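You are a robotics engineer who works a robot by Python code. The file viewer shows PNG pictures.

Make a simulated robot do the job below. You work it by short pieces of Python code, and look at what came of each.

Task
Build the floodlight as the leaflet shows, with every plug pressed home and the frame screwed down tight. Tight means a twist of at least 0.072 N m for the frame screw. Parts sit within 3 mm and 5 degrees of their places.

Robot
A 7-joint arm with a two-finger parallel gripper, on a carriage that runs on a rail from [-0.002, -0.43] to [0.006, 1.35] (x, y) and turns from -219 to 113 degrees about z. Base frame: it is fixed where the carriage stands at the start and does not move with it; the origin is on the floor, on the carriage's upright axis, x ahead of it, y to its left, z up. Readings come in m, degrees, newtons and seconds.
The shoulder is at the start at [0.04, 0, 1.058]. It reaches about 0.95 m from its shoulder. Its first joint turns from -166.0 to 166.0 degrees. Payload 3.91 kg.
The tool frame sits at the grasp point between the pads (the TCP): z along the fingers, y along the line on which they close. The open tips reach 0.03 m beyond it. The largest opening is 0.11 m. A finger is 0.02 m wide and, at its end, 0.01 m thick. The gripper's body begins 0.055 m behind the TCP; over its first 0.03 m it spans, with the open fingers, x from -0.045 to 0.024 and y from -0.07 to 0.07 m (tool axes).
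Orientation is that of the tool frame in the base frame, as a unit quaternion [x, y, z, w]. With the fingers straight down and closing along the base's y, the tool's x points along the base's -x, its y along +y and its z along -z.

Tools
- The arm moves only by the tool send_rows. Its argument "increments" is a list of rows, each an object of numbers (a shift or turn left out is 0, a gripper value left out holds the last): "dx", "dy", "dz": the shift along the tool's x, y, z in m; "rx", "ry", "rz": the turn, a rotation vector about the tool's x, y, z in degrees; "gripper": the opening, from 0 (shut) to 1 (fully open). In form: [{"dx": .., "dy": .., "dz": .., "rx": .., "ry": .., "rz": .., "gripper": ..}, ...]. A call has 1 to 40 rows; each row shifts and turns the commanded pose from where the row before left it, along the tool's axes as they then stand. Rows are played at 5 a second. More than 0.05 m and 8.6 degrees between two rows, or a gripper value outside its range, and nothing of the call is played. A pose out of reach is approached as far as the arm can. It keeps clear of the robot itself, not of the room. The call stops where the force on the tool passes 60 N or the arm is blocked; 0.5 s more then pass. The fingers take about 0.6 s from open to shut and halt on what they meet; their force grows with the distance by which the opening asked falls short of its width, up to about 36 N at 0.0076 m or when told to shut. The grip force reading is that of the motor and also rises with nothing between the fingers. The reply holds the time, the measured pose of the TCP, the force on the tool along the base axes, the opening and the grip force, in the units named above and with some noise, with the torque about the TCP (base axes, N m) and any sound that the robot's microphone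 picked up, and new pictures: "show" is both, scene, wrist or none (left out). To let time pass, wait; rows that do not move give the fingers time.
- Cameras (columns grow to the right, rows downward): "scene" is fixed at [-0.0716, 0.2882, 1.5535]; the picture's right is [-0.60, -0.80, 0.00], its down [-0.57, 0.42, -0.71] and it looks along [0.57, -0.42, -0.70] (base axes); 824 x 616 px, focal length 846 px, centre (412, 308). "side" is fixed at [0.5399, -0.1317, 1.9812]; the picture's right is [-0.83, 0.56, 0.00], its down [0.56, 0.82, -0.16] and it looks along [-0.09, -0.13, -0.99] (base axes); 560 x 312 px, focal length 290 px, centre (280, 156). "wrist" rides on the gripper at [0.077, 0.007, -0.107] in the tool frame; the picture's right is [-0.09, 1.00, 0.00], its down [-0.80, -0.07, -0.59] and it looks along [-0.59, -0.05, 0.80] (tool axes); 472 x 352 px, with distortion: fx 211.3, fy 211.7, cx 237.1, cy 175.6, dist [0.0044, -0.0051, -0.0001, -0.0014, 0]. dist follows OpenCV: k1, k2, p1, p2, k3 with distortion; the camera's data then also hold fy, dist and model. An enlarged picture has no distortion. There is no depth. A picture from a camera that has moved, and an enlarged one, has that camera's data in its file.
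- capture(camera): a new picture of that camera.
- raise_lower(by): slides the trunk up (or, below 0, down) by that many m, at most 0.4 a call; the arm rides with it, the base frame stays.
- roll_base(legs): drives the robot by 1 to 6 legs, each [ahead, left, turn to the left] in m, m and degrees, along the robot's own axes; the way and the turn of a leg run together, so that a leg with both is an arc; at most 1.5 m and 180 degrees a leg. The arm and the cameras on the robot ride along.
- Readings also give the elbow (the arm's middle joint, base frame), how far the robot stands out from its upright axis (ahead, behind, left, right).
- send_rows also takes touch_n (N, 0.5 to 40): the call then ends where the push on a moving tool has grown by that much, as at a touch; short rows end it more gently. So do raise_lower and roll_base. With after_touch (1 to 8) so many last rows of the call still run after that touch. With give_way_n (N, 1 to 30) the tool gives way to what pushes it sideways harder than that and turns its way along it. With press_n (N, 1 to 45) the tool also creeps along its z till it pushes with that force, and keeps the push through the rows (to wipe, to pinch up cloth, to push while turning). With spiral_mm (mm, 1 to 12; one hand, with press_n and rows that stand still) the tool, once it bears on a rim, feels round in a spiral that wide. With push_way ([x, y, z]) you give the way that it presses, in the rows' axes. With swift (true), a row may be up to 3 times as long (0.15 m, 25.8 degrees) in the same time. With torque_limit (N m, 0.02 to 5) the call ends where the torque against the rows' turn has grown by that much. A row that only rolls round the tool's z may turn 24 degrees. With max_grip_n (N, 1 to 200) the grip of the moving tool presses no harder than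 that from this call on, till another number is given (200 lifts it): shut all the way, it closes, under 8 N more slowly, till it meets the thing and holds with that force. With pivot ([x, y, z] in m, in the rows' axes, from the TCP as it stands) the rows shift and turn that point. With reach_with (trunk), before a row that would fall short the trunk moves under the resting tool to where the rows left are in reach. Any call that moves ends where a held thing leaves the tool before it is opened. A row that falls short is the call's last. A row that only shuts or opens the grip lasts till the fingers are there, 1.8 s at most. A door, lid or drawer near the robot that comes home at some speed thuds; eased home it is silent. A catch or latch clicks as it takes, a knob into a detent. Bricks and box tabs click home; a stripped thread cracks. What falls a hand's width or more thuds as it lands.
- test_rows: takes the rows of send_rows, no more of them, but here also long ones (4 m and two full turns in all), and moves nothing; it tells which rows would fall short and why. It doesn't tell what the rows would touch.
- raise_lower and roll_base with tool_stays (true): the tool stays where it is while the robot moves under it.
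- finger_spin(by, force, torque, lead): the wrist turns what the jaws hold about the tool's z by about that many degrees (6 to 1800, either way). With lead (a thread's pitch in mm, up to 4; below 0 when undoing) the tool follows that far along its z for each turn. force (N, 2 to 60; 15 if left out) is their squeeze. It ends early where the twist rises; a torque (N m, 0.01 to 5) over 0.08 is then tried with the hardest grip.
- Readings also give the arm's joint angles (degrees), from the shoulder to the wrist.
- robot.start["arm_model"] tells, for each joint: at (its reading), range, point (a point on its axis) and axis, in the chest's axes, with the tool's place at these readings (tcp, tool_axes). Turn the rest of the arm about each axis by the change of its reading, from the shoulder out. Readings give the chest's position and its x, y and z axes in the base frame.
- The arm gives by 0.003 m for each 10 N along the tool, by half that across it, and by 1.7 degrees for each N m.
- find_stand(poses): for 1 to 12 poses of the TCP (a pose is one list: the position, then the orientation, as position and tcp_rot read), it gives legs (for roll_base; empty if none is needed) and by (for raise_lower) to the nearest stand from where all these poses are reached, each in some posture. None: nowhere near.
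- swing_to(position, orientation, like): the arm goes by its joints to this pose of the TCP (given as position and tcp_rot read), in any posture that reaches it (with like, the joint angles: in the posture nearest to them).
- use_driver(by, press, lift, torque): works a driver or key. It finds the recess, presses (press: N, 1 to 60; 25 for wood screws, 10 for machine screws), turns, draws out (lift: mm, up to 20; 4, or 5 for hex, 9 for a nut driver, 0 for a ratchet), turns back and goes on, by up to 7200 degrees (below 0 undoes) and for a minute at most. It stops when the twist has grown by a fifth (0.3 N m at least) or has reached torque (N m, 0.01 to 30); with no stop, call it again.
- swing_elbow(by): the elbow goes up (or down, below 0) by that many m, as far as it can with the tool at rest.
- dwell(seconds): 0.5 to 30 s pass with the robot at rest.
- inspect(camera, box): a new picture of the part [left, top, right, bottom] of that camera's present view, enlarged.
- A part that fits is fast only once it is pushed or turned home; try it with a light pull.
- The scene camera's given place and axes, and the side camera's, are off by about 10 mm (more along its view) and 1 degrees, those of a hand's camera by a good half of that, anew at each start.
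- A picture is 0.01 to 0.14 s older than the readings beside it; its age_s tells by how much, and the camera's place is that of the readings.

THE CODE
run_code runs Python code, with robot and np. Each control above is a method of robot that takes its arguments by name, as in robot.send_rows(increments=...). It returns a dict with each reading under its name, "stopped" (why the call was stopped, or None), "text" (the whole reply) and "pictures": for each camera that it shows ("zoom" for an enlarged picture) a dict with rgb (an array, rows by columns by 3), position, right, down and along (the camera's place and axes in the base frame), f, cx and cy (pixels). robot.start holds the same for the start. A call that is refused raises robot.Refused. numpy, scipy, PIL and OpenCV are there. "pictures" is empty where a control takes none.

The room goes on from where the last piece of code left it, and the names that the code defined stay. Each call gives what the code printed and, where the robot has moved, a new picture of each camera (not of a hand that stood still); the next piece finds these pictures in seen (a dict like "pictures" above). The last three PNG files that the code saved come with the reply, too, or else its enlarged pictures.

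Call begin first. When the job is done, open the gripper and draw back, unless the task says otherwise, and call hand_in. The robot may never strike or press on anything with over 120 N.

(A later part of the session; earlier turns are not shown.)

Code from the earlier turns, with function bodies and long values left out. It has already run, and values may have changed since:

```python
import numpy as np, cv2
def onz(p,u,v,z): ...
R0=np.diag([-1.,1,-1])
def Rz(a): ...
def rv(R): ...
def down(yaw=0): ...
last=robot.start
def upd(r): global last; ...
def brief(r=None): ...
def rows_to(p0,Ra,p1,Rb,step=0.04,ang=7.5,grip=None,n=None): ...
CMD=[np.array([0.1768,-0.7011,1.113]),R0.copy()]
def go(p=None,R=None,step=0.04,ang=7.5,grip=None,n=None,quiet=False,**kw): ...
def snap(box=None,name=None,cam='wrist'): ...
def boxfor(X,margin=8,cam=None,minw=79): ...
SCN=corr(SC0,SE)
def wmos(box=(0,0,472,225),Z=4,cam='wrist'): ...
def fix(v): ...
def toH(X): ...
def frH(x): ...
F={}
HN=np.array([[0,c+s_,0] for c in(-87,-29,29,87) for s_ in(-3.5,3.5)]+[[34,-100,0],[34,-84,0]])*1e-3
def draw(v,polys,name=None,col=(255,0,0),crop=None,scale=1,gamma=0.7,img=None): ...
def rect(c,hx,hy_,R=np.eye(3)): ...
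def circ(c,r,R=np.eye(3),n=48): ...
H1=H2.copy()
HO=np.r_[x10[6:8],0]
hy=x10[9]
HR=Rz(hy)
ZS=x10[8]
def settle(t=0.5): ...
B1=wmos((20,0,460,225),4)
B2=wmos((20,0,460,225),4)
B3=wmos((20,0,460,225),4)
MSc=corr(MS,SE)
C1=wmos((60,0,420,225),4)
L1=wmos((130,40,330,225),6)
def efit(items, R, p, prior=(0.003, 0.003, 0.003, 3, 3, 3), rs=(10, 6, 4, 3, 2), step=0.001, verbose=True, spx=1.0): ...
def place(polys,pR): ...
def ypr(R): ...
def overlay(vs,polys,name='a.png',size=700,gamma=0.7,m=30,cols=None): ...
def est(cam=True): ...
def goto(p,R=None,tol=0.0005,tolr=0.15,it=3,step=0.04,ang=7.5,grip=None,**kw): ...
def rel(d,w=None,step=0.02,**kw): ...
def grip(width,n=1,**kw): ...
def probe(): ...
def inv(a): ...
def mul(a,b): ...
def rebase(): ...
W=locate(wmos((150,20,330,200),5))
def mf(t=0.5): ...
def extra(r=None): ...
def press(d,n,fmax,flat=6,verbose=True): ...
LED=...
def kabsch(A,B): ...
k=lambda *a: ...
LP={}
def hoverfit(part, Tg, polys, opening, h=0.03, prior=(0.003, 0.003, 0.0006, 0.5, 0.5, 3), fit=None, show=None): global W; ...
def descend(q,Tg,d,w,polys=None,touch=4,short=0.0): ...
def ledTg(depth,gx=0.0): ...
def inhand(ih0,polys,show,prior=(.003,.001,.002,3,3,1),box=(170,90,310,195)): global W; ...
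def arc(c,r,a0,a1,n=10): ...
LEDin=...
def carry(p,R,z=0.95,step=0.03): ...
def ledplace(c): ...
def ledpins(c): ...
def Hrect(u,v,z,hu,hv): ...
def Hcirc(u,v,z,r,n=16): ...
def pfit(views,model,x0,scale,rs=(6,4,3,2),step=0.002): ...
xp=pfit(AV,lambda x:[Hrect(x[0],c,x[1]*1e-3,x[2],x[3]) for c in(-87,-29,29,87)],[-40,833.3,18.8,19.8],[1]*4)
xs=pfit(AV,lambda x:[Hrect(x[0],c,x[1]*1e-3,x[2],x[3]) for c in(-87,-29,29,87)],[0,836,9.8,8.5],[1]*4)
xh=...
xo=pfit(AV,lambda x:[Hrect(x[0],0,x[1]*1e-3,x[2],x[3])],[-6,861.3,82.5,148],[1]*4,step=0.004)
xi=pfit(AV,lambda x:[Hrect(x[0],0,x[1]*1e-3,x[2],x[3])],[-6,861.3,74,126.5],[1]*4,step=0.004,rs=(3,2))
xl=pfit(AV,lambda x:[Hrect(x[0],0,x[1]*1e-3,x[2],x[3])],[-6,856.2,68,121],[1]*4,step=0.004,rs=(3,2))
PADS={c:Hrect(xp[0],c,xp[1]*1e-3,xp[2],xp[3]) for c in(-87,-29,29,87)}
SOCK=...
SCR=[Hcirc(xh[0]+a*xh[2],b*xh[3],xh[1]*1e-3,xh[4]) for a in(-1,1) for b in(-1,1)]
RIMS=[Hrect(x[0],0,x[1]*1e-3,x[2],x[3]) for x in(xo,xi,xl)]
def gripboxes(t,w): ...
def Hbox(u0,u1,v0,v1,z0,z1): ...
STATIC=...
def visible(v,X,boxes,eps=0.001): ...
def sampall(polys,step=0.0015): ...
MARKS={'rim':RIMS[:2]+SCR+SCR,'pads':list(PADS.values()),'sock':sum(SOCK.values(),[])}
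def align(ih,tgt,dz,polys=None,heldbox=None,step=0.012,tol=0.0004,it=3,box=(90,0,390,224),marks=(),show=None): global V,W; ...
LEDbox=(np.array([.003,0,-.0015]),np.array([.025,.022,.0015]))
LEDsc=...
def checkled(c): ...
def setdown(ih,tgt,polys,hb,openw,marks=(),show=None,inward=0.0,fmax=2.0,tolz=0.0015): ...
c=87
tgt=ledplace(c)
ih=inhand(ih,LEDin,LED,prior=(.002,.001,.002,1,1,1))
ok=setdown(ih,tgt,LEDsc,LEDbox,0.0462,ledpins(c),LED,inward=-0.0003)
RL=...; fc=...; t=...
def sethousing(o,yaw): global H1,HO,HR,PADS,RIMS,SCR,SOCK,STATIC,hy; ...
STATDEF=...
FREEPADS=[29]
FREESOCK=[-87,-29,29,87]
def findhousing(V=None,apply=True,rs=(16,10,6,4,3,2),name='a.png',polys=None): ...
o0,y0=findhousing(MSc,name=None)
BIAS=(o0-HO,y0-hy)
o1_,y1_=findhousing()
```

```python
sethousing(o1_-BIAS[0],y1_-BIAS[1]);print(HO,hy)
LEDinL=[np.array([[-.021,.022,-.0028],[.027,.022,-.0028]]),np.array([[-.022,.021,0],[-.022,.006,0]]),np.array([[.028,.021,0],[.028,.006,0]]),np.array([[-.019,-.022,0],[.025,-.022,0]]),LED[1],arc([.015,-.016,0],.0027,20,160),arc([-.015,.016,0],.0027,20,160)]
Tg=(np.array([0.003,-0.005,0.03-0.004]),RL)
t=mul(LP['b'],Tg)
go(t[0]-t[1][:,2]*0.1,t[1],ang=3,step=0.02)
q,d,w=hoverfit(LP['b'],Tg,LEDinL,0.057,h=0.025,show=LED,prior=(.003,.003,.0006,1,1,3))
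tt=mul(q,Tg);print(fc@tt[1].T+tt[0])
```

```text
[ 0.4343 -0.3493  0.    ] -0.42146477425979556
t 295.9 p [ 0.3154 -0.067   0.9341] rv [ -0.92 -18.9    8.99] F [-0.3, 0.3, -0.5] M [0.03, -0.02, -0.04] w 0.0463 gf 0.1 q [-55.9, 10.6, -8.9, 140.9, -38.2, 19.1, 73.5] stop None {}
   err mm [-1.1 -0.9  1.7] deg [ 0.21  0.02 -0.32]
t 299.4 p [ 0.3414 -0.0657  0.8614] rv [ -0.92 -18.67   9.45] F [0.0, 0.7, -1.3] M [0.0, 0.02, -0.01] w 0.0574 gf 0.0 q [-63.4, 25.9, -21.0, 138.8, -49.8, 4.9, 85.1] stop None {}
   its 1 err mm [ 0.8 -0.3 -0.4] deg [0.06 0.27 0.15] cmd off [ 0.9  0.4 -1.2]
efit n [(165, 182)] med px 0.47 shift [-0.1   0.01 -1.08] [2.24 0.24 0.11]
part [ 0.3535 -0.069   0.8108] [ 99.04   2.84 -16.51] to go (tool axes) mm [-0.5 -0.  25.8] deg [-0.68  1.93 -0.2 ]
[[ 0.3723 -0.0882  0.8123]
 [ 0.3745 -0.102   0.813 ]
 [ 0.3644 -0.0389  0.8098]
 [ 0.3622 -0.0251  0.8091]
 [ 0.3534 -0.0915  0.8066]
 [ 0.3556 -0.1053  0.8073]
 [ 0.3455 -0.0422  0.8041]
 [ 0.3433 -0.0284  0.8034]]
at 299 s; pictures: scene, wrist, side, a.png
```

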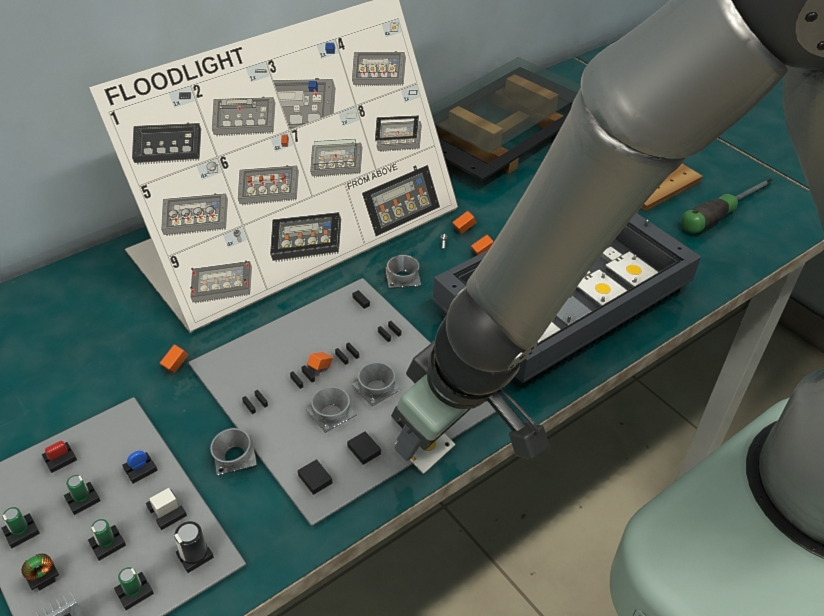

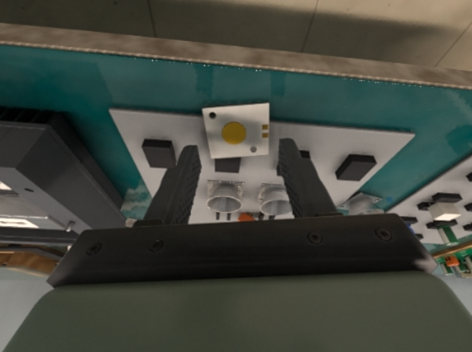

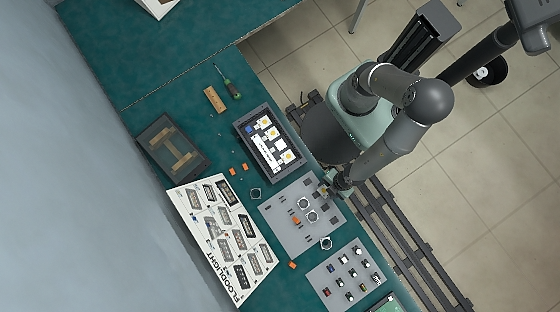

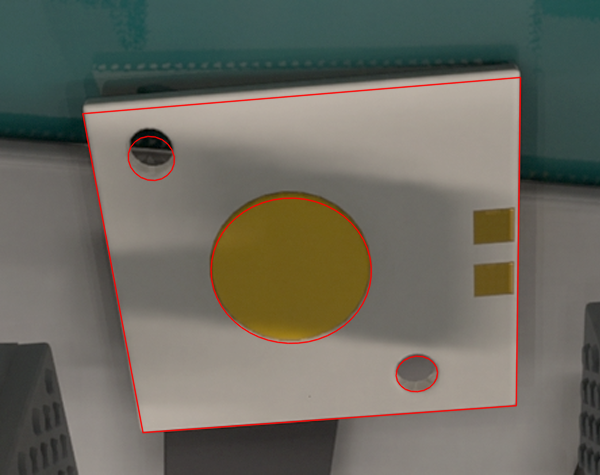

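```python
rel(-CMD[1][:,2]*0.02,step=0.01,quiet=True)
r=upd(robot.raise_lower(by=-0.08,tool_stays=True));brief();print(extra(),last['chest position']);rebase()
LEDinL=LEDinL[1:]
Tg=(np.array([0.003,-0.006,0.03-0.0037]),RL)
q,d,w=hoverfit(LP['b'],Tg,LEDinL,0.057,h=0.025,show=LED,prior=(.003,.003,.0006,.5,.5,3))
tt=mul(q,Tg);print(fc@tt[1].T+tt[0])
```

```text
t 302.1 p [ 0.3343 -0.0649  0.8812] rv [ -0.92 -18.67   9.45] F [-0.4, -0.4, -0.6] M [0.01, 0.01, -0.03] w 0.0574 gf 0.0 q [-50.5, 8.3, -5.6, 137.4, -30.9, 23.7, 62.9] stop None {}
[] [-0.0008, -0.2985, 0.9796]
t 304.6 p [ 0.3414 -0.0647  0.8624] rv [ -1.27 -19.01   9.56] F [0.4, 0.5, 0.1] M [0.0, 0.0, 0.01] w 0.0574 gf 0.2 q [-51.1, 11.6, -6.8, 137.4, -35.0, 20.7, 66.8] stop None {}
   its 0 err mm [-0.4  0.6 -0.2] deg [-0.29 -0.09  0.14] cmd off [-0.  0. -0.]
efit n [(135, 136)] med px 0.24 shift [-0.38  0.75 -0.64] [0.19 0.07 0.29]
part [ 0.3527 -0.0694  0.811 ] [ 99.26   2.74 -18.55] to go (tool axes) mm [ 0.6 -0.7 25.9] deg [0.07 0.28 0.15]
[[ 0.3724 -0.0883  0.8136]
 [ 0.3746 -0.1021  0.8143]
 [ 0.3643 -0.039   0.8112]
 [ 0.3621 -0.0252  0.8105]
 [ 0.3537 -0.0917  0.8072]
 [ 0.3559 -0.1055  0.8079]
 [ 0.3457 -0.0424  0.8048]
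 [ 0.3434 -0.0286  0.8042]]
at 305 s; pictures: scene, wrist, side, a.png
```

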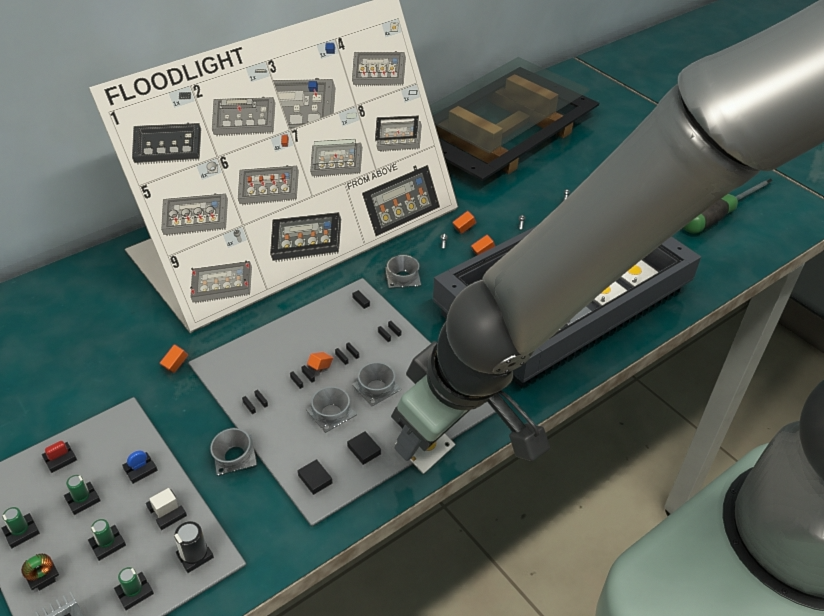

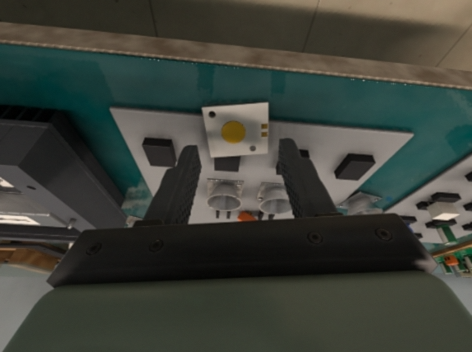

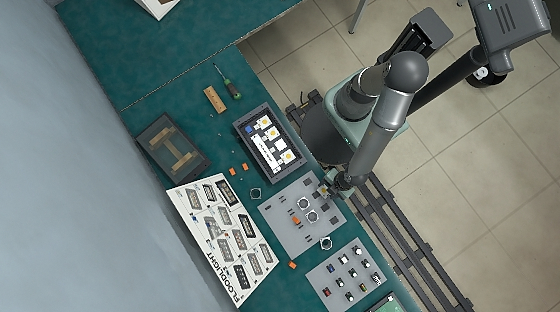

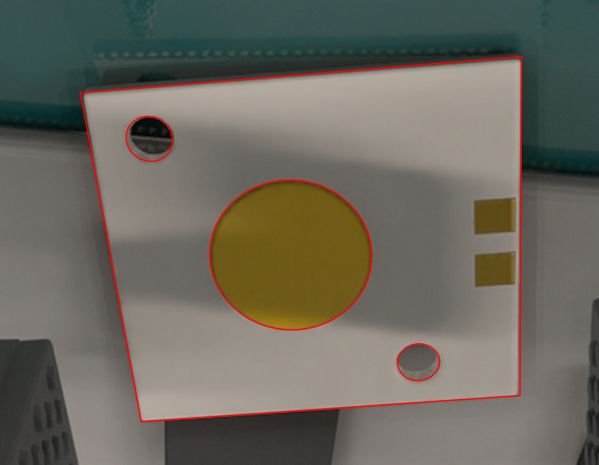

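```python
descend(q,Tg,d,w,short=0.0005,touch=3)
if last['stopped']: rel(-CMD[1][:,2]*0.0007)
print(mf())
grip(0,2,max_grip_n=20)
rel([0,0,0.02],step=0.004)
ih=inhand(inv(Tg),LEDinL,LED,prior=(.001,.003,.002,1,1,1))
```

```text
t 306.3 p [ 0.3503 -0.066   0.8392] rv [ -0.92 -18.56   9.57] F [-0.4, -0.4, 0.6] M [0.03, 0.01, -0.04] w 0.0574 gf 0.0 q [-51.4, 15.9, -8.9, 137.2, -37.5, 16.2, 68.8] stop None {}
   err mm [0.9 0.  1.3] deg [0.01 0.08 0.1 ]
[-0.27, 0.0, 0.35]
left (tool axes) mm [ 0.6  0.8 -0.3]
[-0.12 -0.11  0.58]
t 308.2 p [ 0.3507 -0.0661  0.8391] rv [ -0.92 -18.67   9.45] F [-0.4, 0.0, -0.9] M [-0.01, 0.0, 0.0] w 0.0493 gf 17.7 q [-51.5, 16.0, -9.0, 137.2, -37.6, 16.1, 68.9] stop None {}
t 309.5 p [ 0.3492 -0.0661  0.857 ] rv [ -0.92 -18.67   9.45] F [0.1, -1.1, 0.0] M [0.03, 0.01, 0.02] w 0.0493 gf 17.6 q [-49.2, 12.9, -6.5, 136.7, -34.1, 19.4, 64.7] stop None {}
   err mm [-0.2 -0.1 -0.9] deg [ 0.04 -0.03 -0.02]
efit n [(127, 136)] med px 0.18 shift [ 0.19  0.47 -0.34] [-0.04  0.39 -0.02]
in hand [ 6.47 -2.81 26.64] turned from plan [-0.04  0.39 -0.02]
at 310 s; pictures: scene, wrist, side, a.png
```

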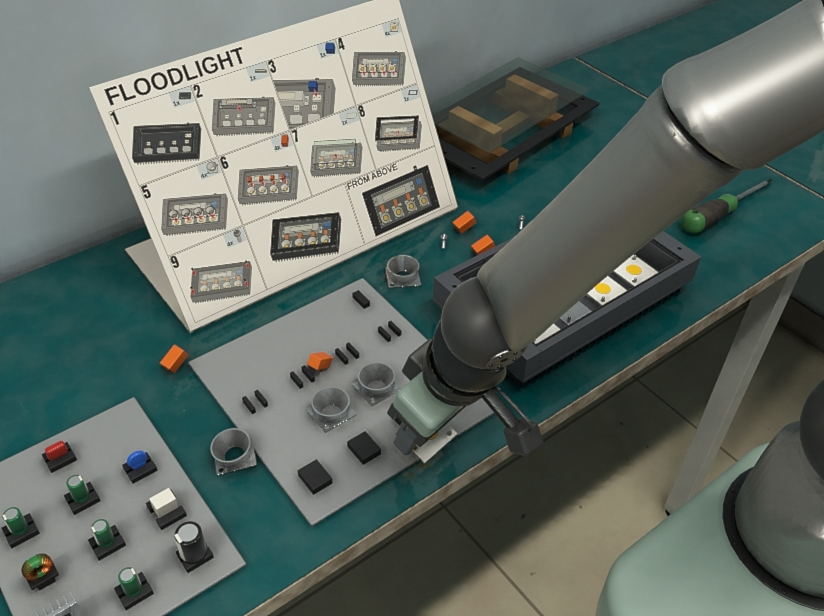

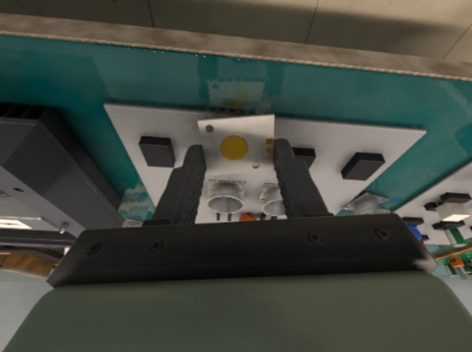

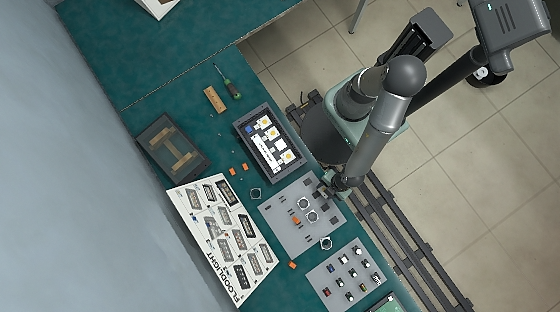

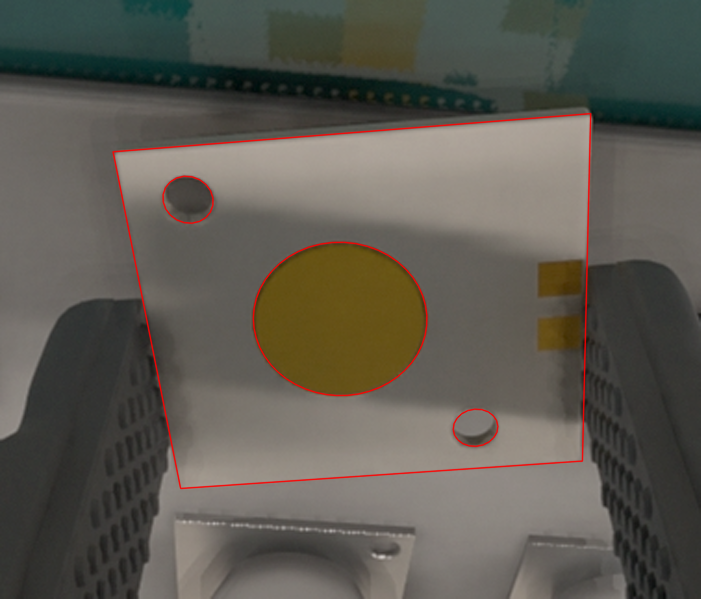

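```python
st=(np.array([0.385,0.0508,0.8178]),np.eye(3));t=mul(st,inv(ih))
carry(t[0],t[1],z=0.91,step=0.02)
goto(t[0]+[0,0,0.008],t[1],step=0.015,it=1,tol=0.001,tolr=0.4)
f=press([0,0,-0.0015],9,1.5,3)
g=mul(est(),ih);print(g[0],ypr(g[1]))
assert abs(g[0][2]-0.8178)<0.002
grip(0.056,2);rel([0,0,0.04],step=0.008,quiet=True)
Tg=ledTg(0.0045,0.001)
LP['b']=(np.r_[g[0][:2],0.8178],Rz(ypr(g[1])[0]))
q,d,w=hoverfit(LP['b'],Tg,LEDin,0.051,h=0.025,show=LED)
```

```text
t 316.5 p [0.388  0.0435 0.8534] rv [  0.64  -0.64 -90.16] F [0.2, 0.9, -0.6] M [-0.03, 0.01, 0.0] w 0.0493 gf 17.5 q [-52.1, 28.8, -9.2, 108.7, 5.9, 42.5, 129.7] stop None {}
   its 1 err mm [-0.1 -0.4 -0.1] deg [-0.04 -0.3  -0.08] cmd off [-1.6  0.3  1.2]
0 [387.3  43.9 850.9] [-0.3  0.1 -0.1] [-0.04, 0.01, 0.03] 
1 [386.7  44.5 849.7] [ 0.1  0.3 -0.4] [-0.03, 0.03, -0.02] 
2 [387.3  45.3 849.4] [ 0.5 -0.2 -0.3] [-0.03, 0.01, -0.03] 
3 [387.2  45.1 847.3] [-0.2 -0.2 -0.2] [0.0, 0.0, 0.02] 
4 [387.5  44.4 844.9] [ 0.1 -0.1  0.1] [-0.02, 0.0, 0.0] 
5 [386.2  45.  844.4] [ 0.2 -0.  -0.2] [-0.05, -0.01, 0.03] 
6 [385.9  45.  843. ] [-0.2 -0.2  0.4] [0.01, -0.02, -0.03] 
7 [386.1  45.1 843. ] [-0.7 -0.6  5. ] [-0.02, -0.07, 0.01] 
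[0.3837 0.0519 0.8166] [ 0.09  0.14 -0.13]
t 325.8 p [0.3857 0.0449 0.8436] rv [  0.    -0.13 -89.92] F [0.0, 0.2, 0.3] M [0.03, 0.0, -0.01] w 0.0563 gf 0.1 q [-51.8, 29.9, -8.9, 108.5, 6.4, 42.0, 129.3] stop None {}
t 332.6 p [0.3842 0.0525 0.8679] rv [ 0.   -0.34  0.  ] F [1.1, -0.7, -0.6] M [0.01, 0.01, 0.02] w 0.0515 gf 0.0 q [-38.2, 27.7, 9.3, 107.4, -6.4, 45.2, 50.9] stop None {}
   its 1 err mm [-1.2  0.3 -0.7] deg [-0.02 -0.31 -0.06] cmd off [-1.9 -0.7 -1.3]
efit n [(170, 170)] med px 0.44 shift [ 0.62  0.32 -0.73] [-0.    0.38 -0.43]
part [0.3843 0.0522 0.8171] [-0.34  0.38 -0.01] to go (tool axes) mm [-1.7  0.2 25. ] deg [ 0.03  0.7  -0.34]
at 333 s; pictures: scene, wrist, side, a.png
```

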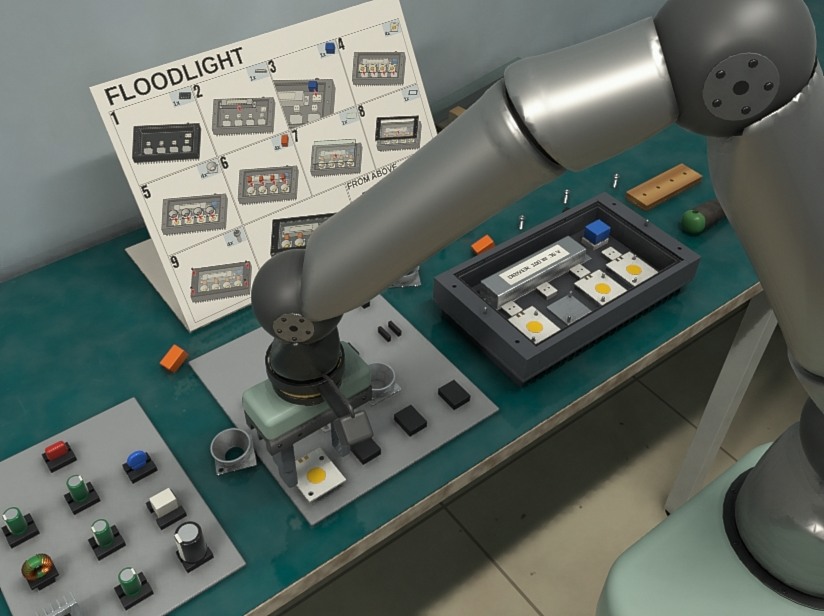

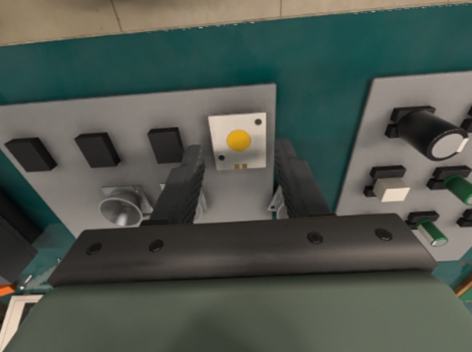

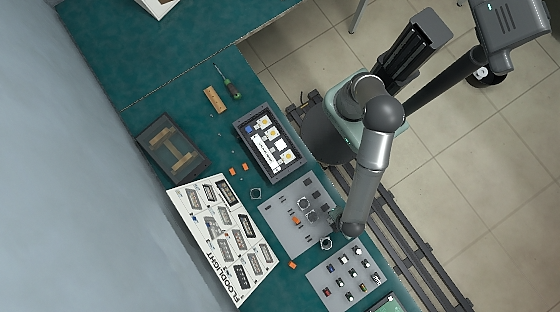

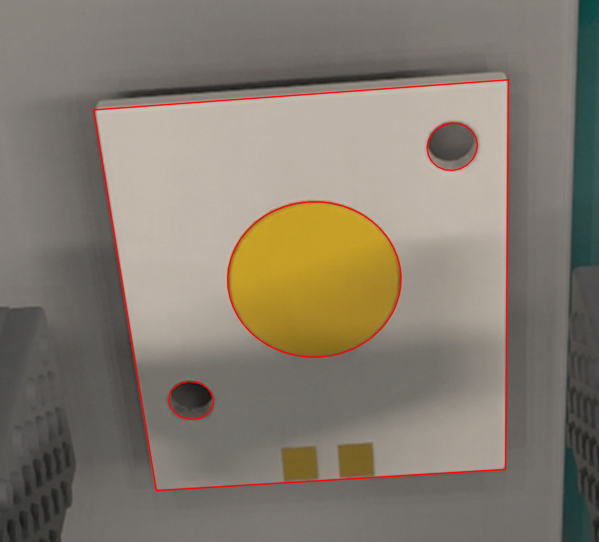

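```python
descend(q,Tg,d,w)
assert not last['stopped']
grip(0,2,max_grip_n=20)
rel([0,0,0.015],step=0.004)
ih=inhand(inv(Tg),LEDin,LED,prior=(.003,.001,.002,1,1,1))
c=29;tgt=ledplace(c);t=mul(tgt,inv(ih))
carry(t[0],t[1],step=0.025);go(t[0]+[0,0,0.03],step=0.02,quiet=True)
g=align(ih,tgt,0.012,LEDsc,LEDbox,tol=0.0006,it=3,marks=ledpins(c),show=LED)
```

```text
t 334.8 p [0.3854 0.0519 0.8442] rv [-0.11  0.92  0.  ] F [0.1, 0.1, 0.1] M [-0.03, 0.02, 0.01] w 0.0515 gf 0.0 q [-37.8, 30.7, 9.2, 107.2, -6.1, 43.4, 50.3] stop None {}
   err mm [0.7 0.5 2.1] deg [-0.11 -0.1   0.15]
[0.08, -0.1, 0.12]
left (tool axes) mm [0.6 0.7 0.8]
t 336.2 p [0.3855 0.0519 0.8442] rv [-0.11  0.92  0.  ] F [-0.2, -0.2, 0.0] M [0.0, 0.0, 0.02] w 0.0431 gf 16.9 q [-37.8, 30.7, 9.2, 107.2, -6.1, 43.4, 50.3] stop None {}
t 337.4 p [0.3854 0.0507 0.8575] rv [-0.11  0.92  0.  ] F [0.7, 0.1, -0.7] M [-0.02, 0.01, -0.01] w 0.0431 gf 17.6 q [-37.6, 29.3, 9.4, 106.8, -5.8, 45.1, 50.0] stop None {}
   err mm [ 0.7 -0.7  0.4] deg [-0.11 -0.1   0.15]
efit n [(170, 170)] med px 0.25 shift [ 0.05  0.05 -0.87] [-0.13 -0.39 -0.04]
in hand [ 0.95  0.05 26.37] turned from plan [-0.13 -0.39 -0.04]
  joint n 425 151 med 0.16 dev [-0.02 -0.26  1.13] [ 0.02 -0.   -0.01]
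  part off mm [ 0.7   0.85 19.08] deg [-0.34 -0.25  0.02]
  joint n 327 150 med 0.19 dev [0.13 0.13 0.33] [ 0.02  0.   -0.01]
  part off mm [ 0.39 -0.96 -0.78] deg [ 0.35 -0.17  0.03]
  joint n 329 150 med 0.22 dev [0.24 0.24 0.63] [ 0.01 -0.    0.03]
  part off mm [-0.34 -0.39  0.21] deg [-0.05  0.19 -0.03]
at 346 s; pictures: scene, wrist, side, a.png, b.png
```

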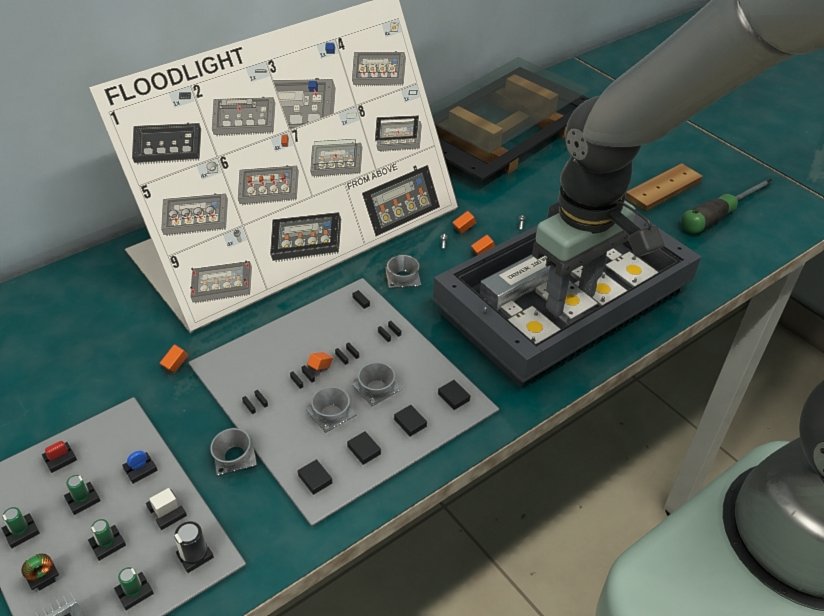

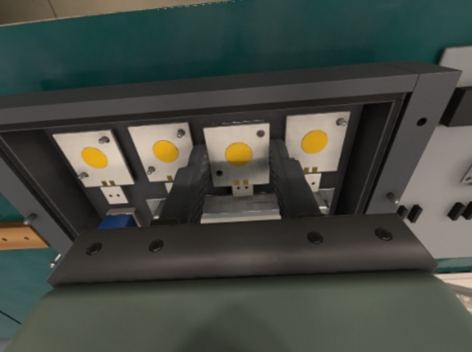

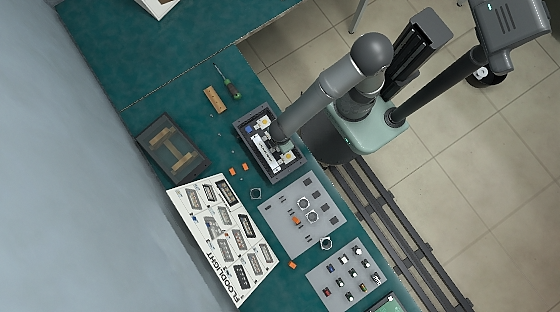

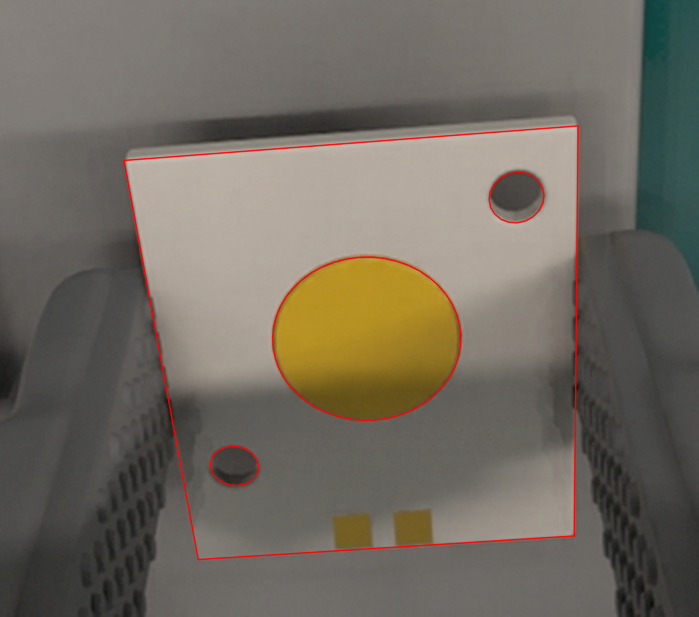

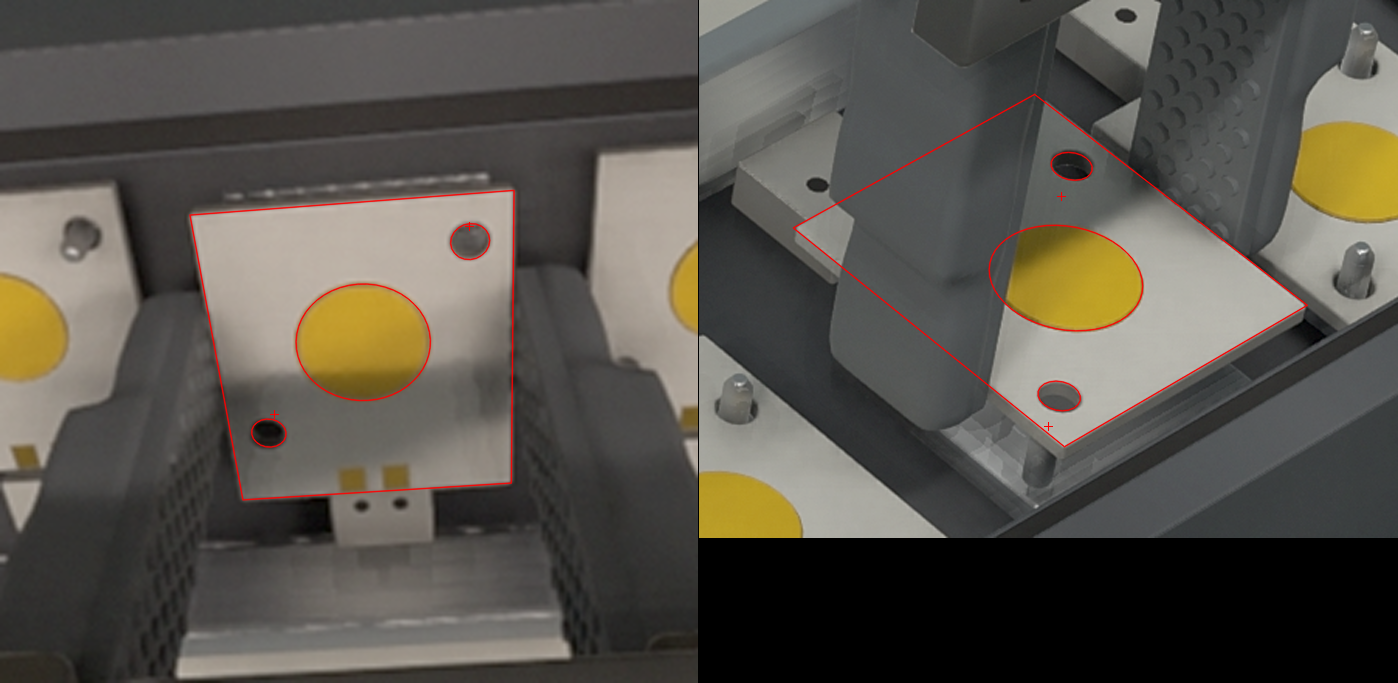

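```python
ok=setdown(ih,tgt,LEDsc,LEDbox,0.0475,ledpins(c),LED)
FREEPADS=[];sethousing(HO,hy)
def refl(x):
    R=Rz(x[3]);o=np.array(x[:3])*1e-3
    return [circ(o+[0,0,x[4]*1e-3],x[5]*1e-3,R,32),circ(o+[0,0,x[4]*1e-3],x[6]*1e-3,R,32),np.array([[0,21,1.5],[-x[7],x[8],1.5],[-x[7],-x[8],1.5]])[1:]*1e-3@R.T+o,circ(o+R@[-.015,.016,.0015],.0027,R,12)]
for x0 in ([451.5,-72.5,805,-0.3,19.5,21,19.5,20,21],[451.5,-10.7,805,-0.3,19.5,21,19.5,20,21]):
    x=pfit([B1,B3,MSc],lambda x:refl(np.r_[x[:2],805,x[2:5],x[5],20,21]),np.r_[x0[:2],x0[3:7]],[1]*6,rs=(8,5,3,2))
xr=np.r_[x[:2],805,x[2:6],20,21]
overlay([B1,B3,MSc],refl(xr)+[rect([x[0]*1e-3,x[1]*1e-3,.8065],.02,.021)],size=600,cols=3)
```

```text
0 [ 395.  -320.5  872.3] [-0.4  0.  -0.1] [-0.02, 0.01, -0.05] 
1 [ 395.2 -320.4  871.4] [ 0.3  0.3 -0.1] [0.01, 0.03, 0.01] 
2 [ 394.8 -320.3  870.1] [ 0.2 -0.1  0.1] [0.01, -0.02, -0.02] 
3 [ 395.  -320.7  868.5] [ 0.3  0.1 -0.2] [0.0, 0.05, 0.02] 
4 [ 395.1 -320.6  866.8] [0.2 0.1 0.3] [0.03, -0.01, -0.03] 
5 [ 395.9 -320.5  866. ] [ 0.   0.1 -0.1] [0.01, -0.01, -0.01] 
6 [ 395.4 -319.7  864.7] [-0.3  0.1 -0.4] [-0.02, 0.01, 0.01] 
7 [ 395.8 -320.4  863. ] [0.3 0.2 0.3] [0.05, 0.02, 0.01] 
8 [ 395.7 -320.3  861.3] [ 0.2 -0.3  0.6] [0.04, -0.04, -0.02] 
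9 [ 395.8 -320.1  861.1] [-0.4 -0.5  5.4] [0.09, 0.16, 0.01] 
  joint n 242 105 med 0.22 dev [0.07 0.01 0.29] [ 0.02  0.   -0.03]
  part off mm [ 0.01 -0.3  -0.53] deg [0.06 0.3  0.08]
t 357.5 p [ 0.3964 -0.3207  0.8609] rv [ 0.11  0.69 -0.11] F [0.1, -0.5, -0.3] M [0.0, -0.02, 0.04] w 0.0471 gf 0.0 q [-3.0, 13.5, -7.0, 132.2, 3.0, 35.1, -6.0] stop None {}
[-0.28 -0.23 -0.01]
[-0.12 -0.2  -0.14]
[-0.04  0.02  0.15]
[451.19 -72.61  -0.31  21.17  21.    19.37] med 0.43
[451.59 -10.93  -0.06  21.    20.97  19.37] med 0.38
at 362 s; pictures: scene, wrist, side, b.png, a.png
```

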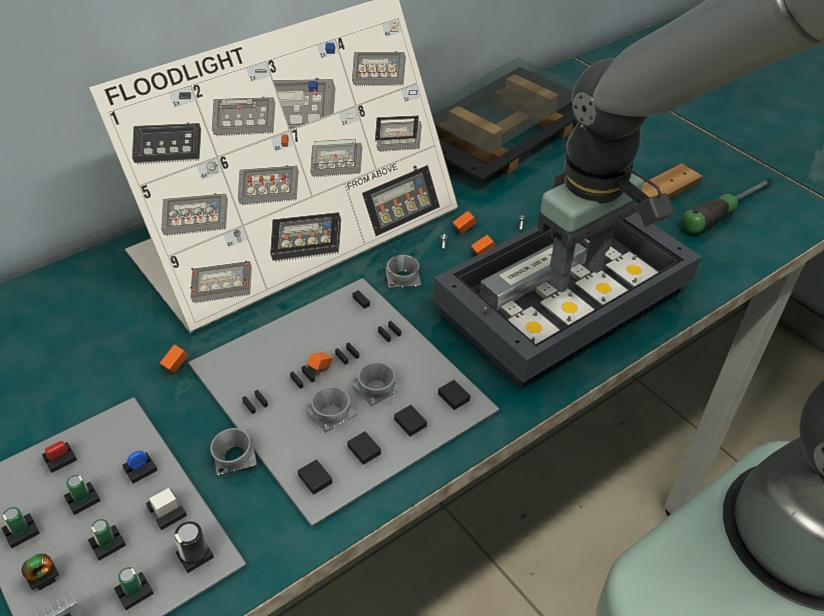

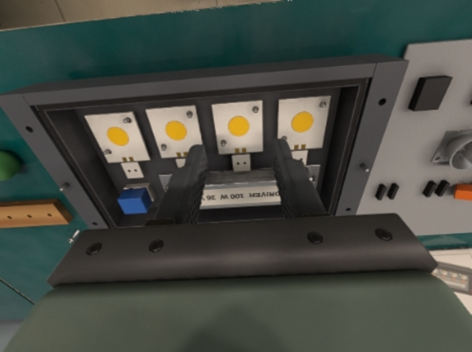

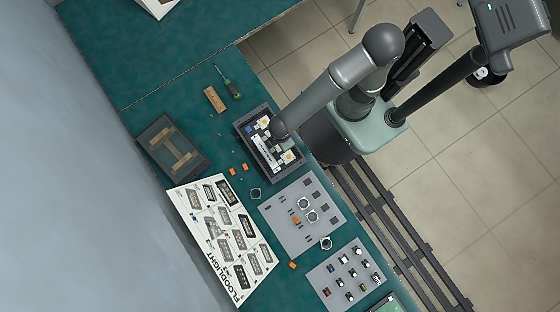

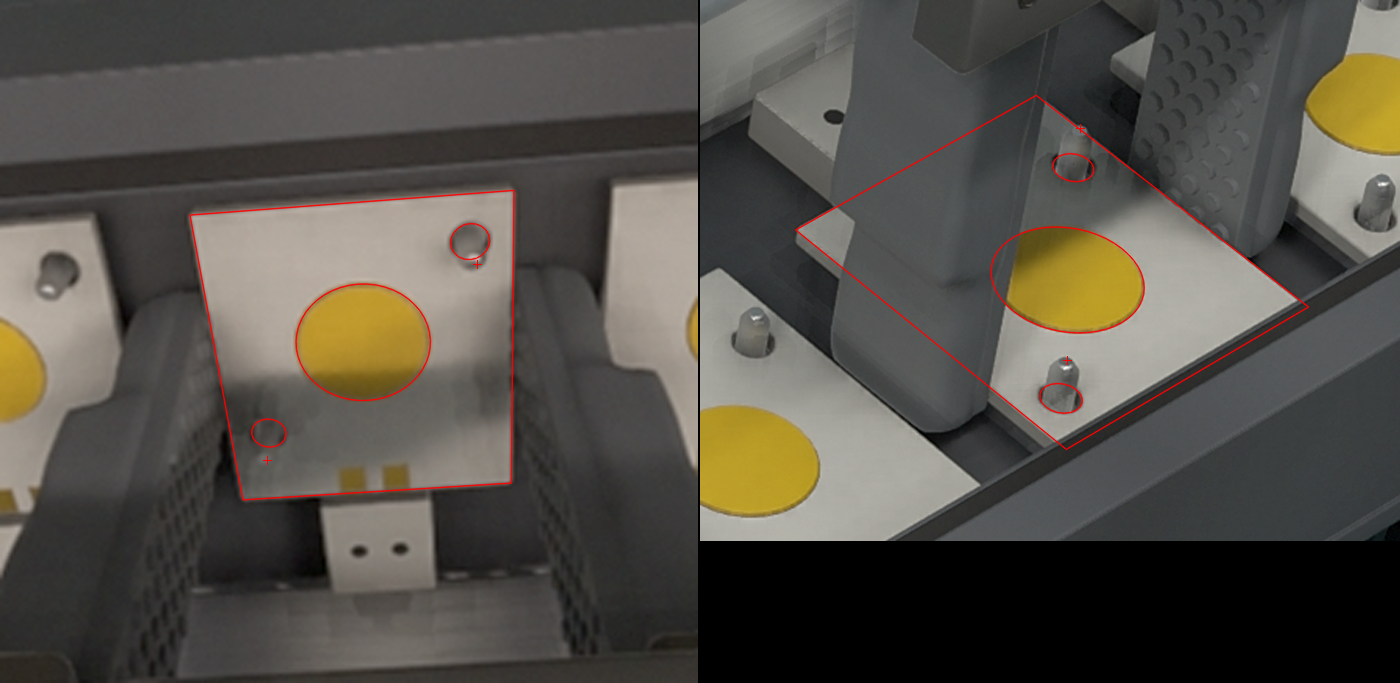

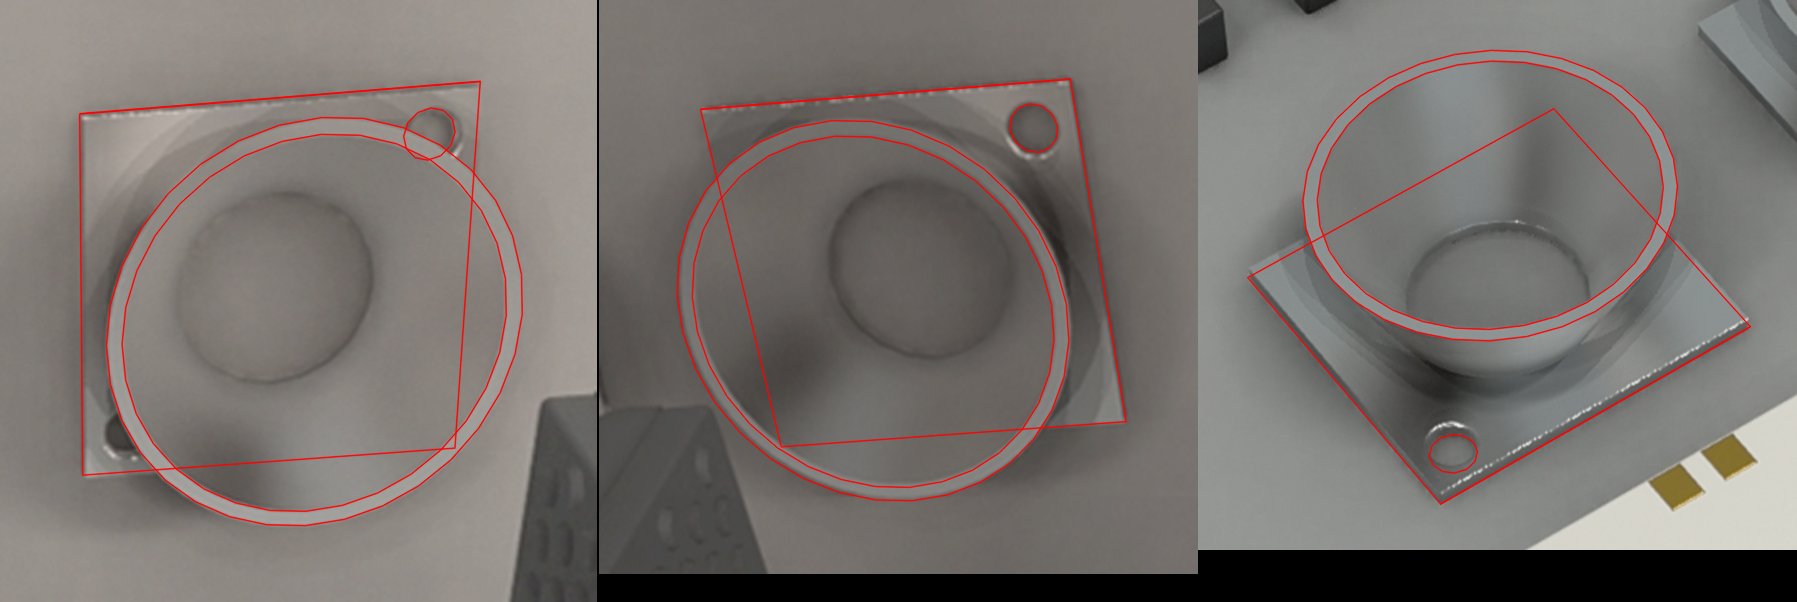

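```python
RH=0.0212
RING=[circ([0,0,RH],0.021,n=40),circ([0,0,RH],0.0194,n=40)]
RBASE=[rect([0,0,0.0018],.02,.021),circ([-.015,.016,.0018],.0027,n=16),circ([.015,-.016,.0018],.0027,n=16)]
REF=RING+RBASE
def refvis(v,pR,extra_occ=(),step=0.001):
    # visible pieces of the reflector's base, as short segments in its own frame
    X,Tn=sampall(RBASE,step);o=(np.array(v['position'])-pR[0])@pR[1];ok=np.ones(len(X),bool)
    for z in np.linspace(0.004,RH,10):
        P=X+(o-X)*((z-X[:,2])/(o[2]-X[:,2]))[:,None];ok&=np.linalg.norm(P[:,:2],axis=1)>0.0135+(0.0223-0.0135)*z/RH
    X2,T2=sampall(RING,step);X=np.vstack([X[ok],X2]);Tn=np.vstack([Tn[ok],T2])
    if len(extra_occ): k=visible(v,X@pR[1].T+pR[0],extra_occ);X,Tn=X[k],Tn[k]
    return [np.array([x-t*step/2,x+t*step/2]) for x,t in zip(X,Tn)]
def reffit(views,pR,prior=(.003,.003,.002,5,5,5),occ=(),rs=(8,5,3,2)):
    for k in range(2): pR=efit([(v,refvis(v,pR,occ)) for v in views],pR[1],pR[0],prior=prior,rs=rs if k==0 else (3,2),verbose=k==1)
    return pR
RP={1:(np.array([.4512,-.0726,.8048]),Rz(-.3)),2:(np.array([.4516,-.0109,.8048]),Rz(-.2))}
pts=[onz(L1,*u,0.8023) for u in [(778,136),(966,231),(681,322)]];print(pts,np.linalg.norm(pts[1]-pts[0]),np.linalg.norm(pts[2]-pts[0]))
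RP[4]=kabsch([k(-20,-21,1.8),k(-20,21,1.8),k(20,-21,1.8)],pts)
RP[4]=reffit([L1,C1,MSc,B2],RP[4],prior=(.003,.003,.001,.5,.5,5));print(RP[4][0],ypr(RP[4][1]))
RP[3]=kabsch([k(-20,-21,1.8),k(20,-21,1.8),k(15,-16,1.8),k(0,0,21.2)],[F['r3c'],F['r3d'],F['r3h'],F['r3top']+[0,0,.001]])
RP[3]=reffit([B1,B3,MSc],RP[3],rs=(14,8,5,3,2));print(RP[3][0],ypr(RP[3][1]))
overlay([L1,C1,MSc],place(REF,RP[4]),'a.png',size=500,cols=3);overlay([B1,B3,MSc],place(REF,RP[3]),'b.png',size=500,cols=3)
```

```text
[array([ 0.5608, -0.2217,  0.8023]), array([ 0.5817, -0.1855,  0.8023]), array([ 0.5955, -0.2413,  0.8023])] 0.04176021963628602 0.03975769120039938
efit n [(216, 231), (147, 214), (176, 240), (164, 233)] med px 0.69 shift [ 0.1  -0.07  0.04] [-0.18 -0.39  0.03]
[ 0.5883 -0.214   0.7999] [-30.36  -0.78  -0.51]
efit n [(217, 224), (213, 215), (226, 235)] med px 0.53 shift [-0.02  0.   -0.02] [-0.01  0.08  0.02]
[0.4662 0.1025 0.8025] [-22.05  -1.96  -5.14]
at 362 s; pictures: a.png, b.png
```

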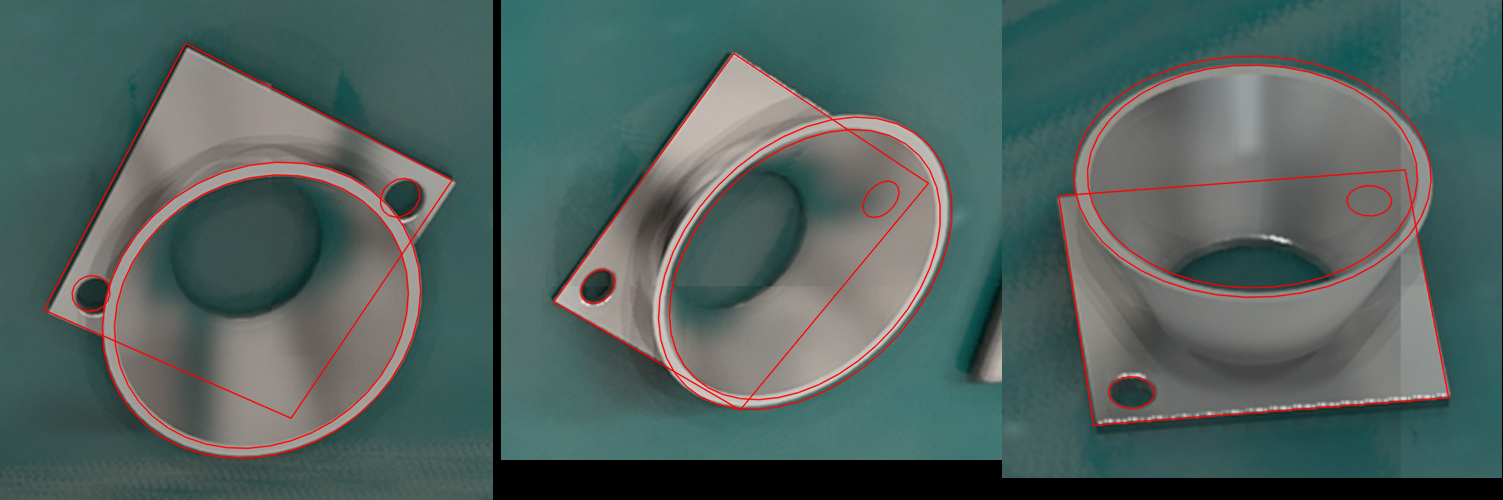

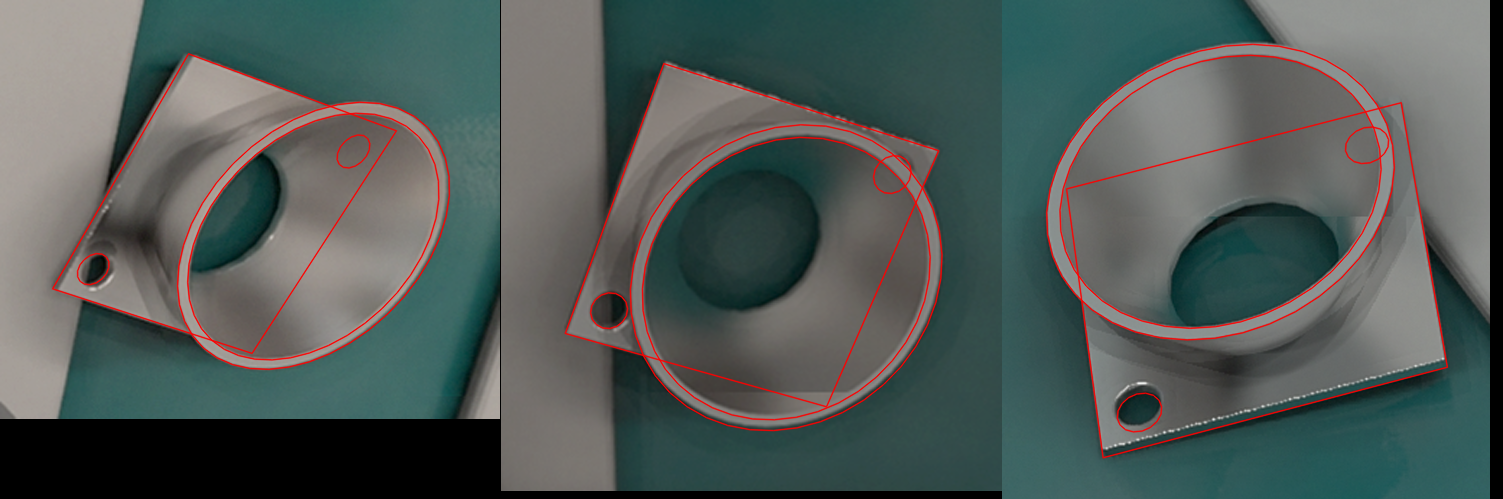

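```python
TgR=(np.array([0,0,RH-0.006+0.03]),down(-45))
def refhover(n):
    t=mul(RP[n],TgR);carry(t[0],t[1],z=0.95);rebase()
    return hoverfit(RP[n],TgR,REF,0.052,h=0.025,fit=lambda W,part:reffit([W],part,prior=(.003,.003,.0005,.5,.5,3),occ=gripboxes(W['tool'],0.052)))
def refinhand(ih0,prior=(.002,.002,.002,2,2,3)):
    global W
    settle();W=fix(snap([165,85,315,197]));g=mul(W['tool'],ih0)
    q=reffit([W],g,prior=prior,occ=gripboxes(W['tool'],last['grip_width']),rs=(12,8,5,3,2));ih=mul(inv(W['tool']),q)
    print('in hand',(ih[0]*1e3).round(2),'turned from plan',rv(ih0[1].T@ih[1]).round(2))
    overlay([W],place(REF,q),size=600,m=60);return ih
q,d,w=refhover(1)
descend(q,TgR,d,w)
assert not last['stopped']
grip(0,2,max_grip_n=14)
rel([0,0,0.02],step=0.004)
ih=refinhand(inv(TgR))
```

```text
t 367.9 p [ 0.45   -0.072   0.8769] rv [  0.12  -0.12 -45.39] F [1.0, -0.9, 0.2] M [-0.01, 0.0, -0.02] w 0.0521 gf 0.0 q [-27.9, 24.2, 1.1, 111.4, -0.6, 44.3, 74.7] stop None {}
   its 0 err mm [-0.9  0.4  0.6] deg [ 0.07 -0.1  -0.08] cmd off [0. 0. 0.]
efit n [(213, 225)] med px 0.4 shift [ 0.17 -0.23 -0.55] [-0.26 -0.18  0.09]
part [ 0.4519 -0.0729  0.8036] [-0.27 -0.57 -0.69] to go (tool axes) mm [-0.9  0.7 26.9] deg [-0.75 -0.45  0.09]
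t 370.1 p [ 0.4524 -0.0734  0.8485] rv [ -0.47  -0.82 -45.28] F [0.6, -0.9, -1.0] M [-0.03, -0.01, 0.01] w 0.0521 gf 0.0 q [-28.7, 27.0, 0.4, 112.1, -1.7, 40.7, 75.7] stop None {}
   err mm [ 0.  -0.6  0.3] deg [ 0.02 -0.11 -0.08]
[0.12, -0.13, 0.43]
left (tool axes) mm [ 1.4 -0.2 -0.4]
t 371.8 p [ 0.4525 -0.0734  0.8485] rv [ -0.47  -0.82 -45.28] F [0.5, 0.6, 0.9] M [-0.02, 0.01, -0.04] w 0.0405 gf 12.0 q [-28.7, 27.0, 0.4, 112.1, -1.7, 40.7, 75.7] stop None {}
t 373.2 p [ 0.452  -0.0739  0.8689] rv [ -0.47  -0.82 -45.28] F [-0.1, -0.4, 0.4] M [-0.02, -0.02, 0.03] w 0.0405 gf 12.2 q [-28.8, 25.0, 0.4, 111.3, -1.6, 43.6, 75.6] stop None {}
   err mm [-0.4 -1.1  0.7] deg [ 0.02 -0.11 -0.08]
efit n [(179, 191)] med px 0.35 shift [ 0.05 -0.   -0.06] [ 0.06 -0.11  0.07]
in hand [ 0.55  0.32 46.3 ] turned from plan [ 0.5  -0.51 -0.31]
at 374 s; pictures: scene, wrist, side, a.png
```

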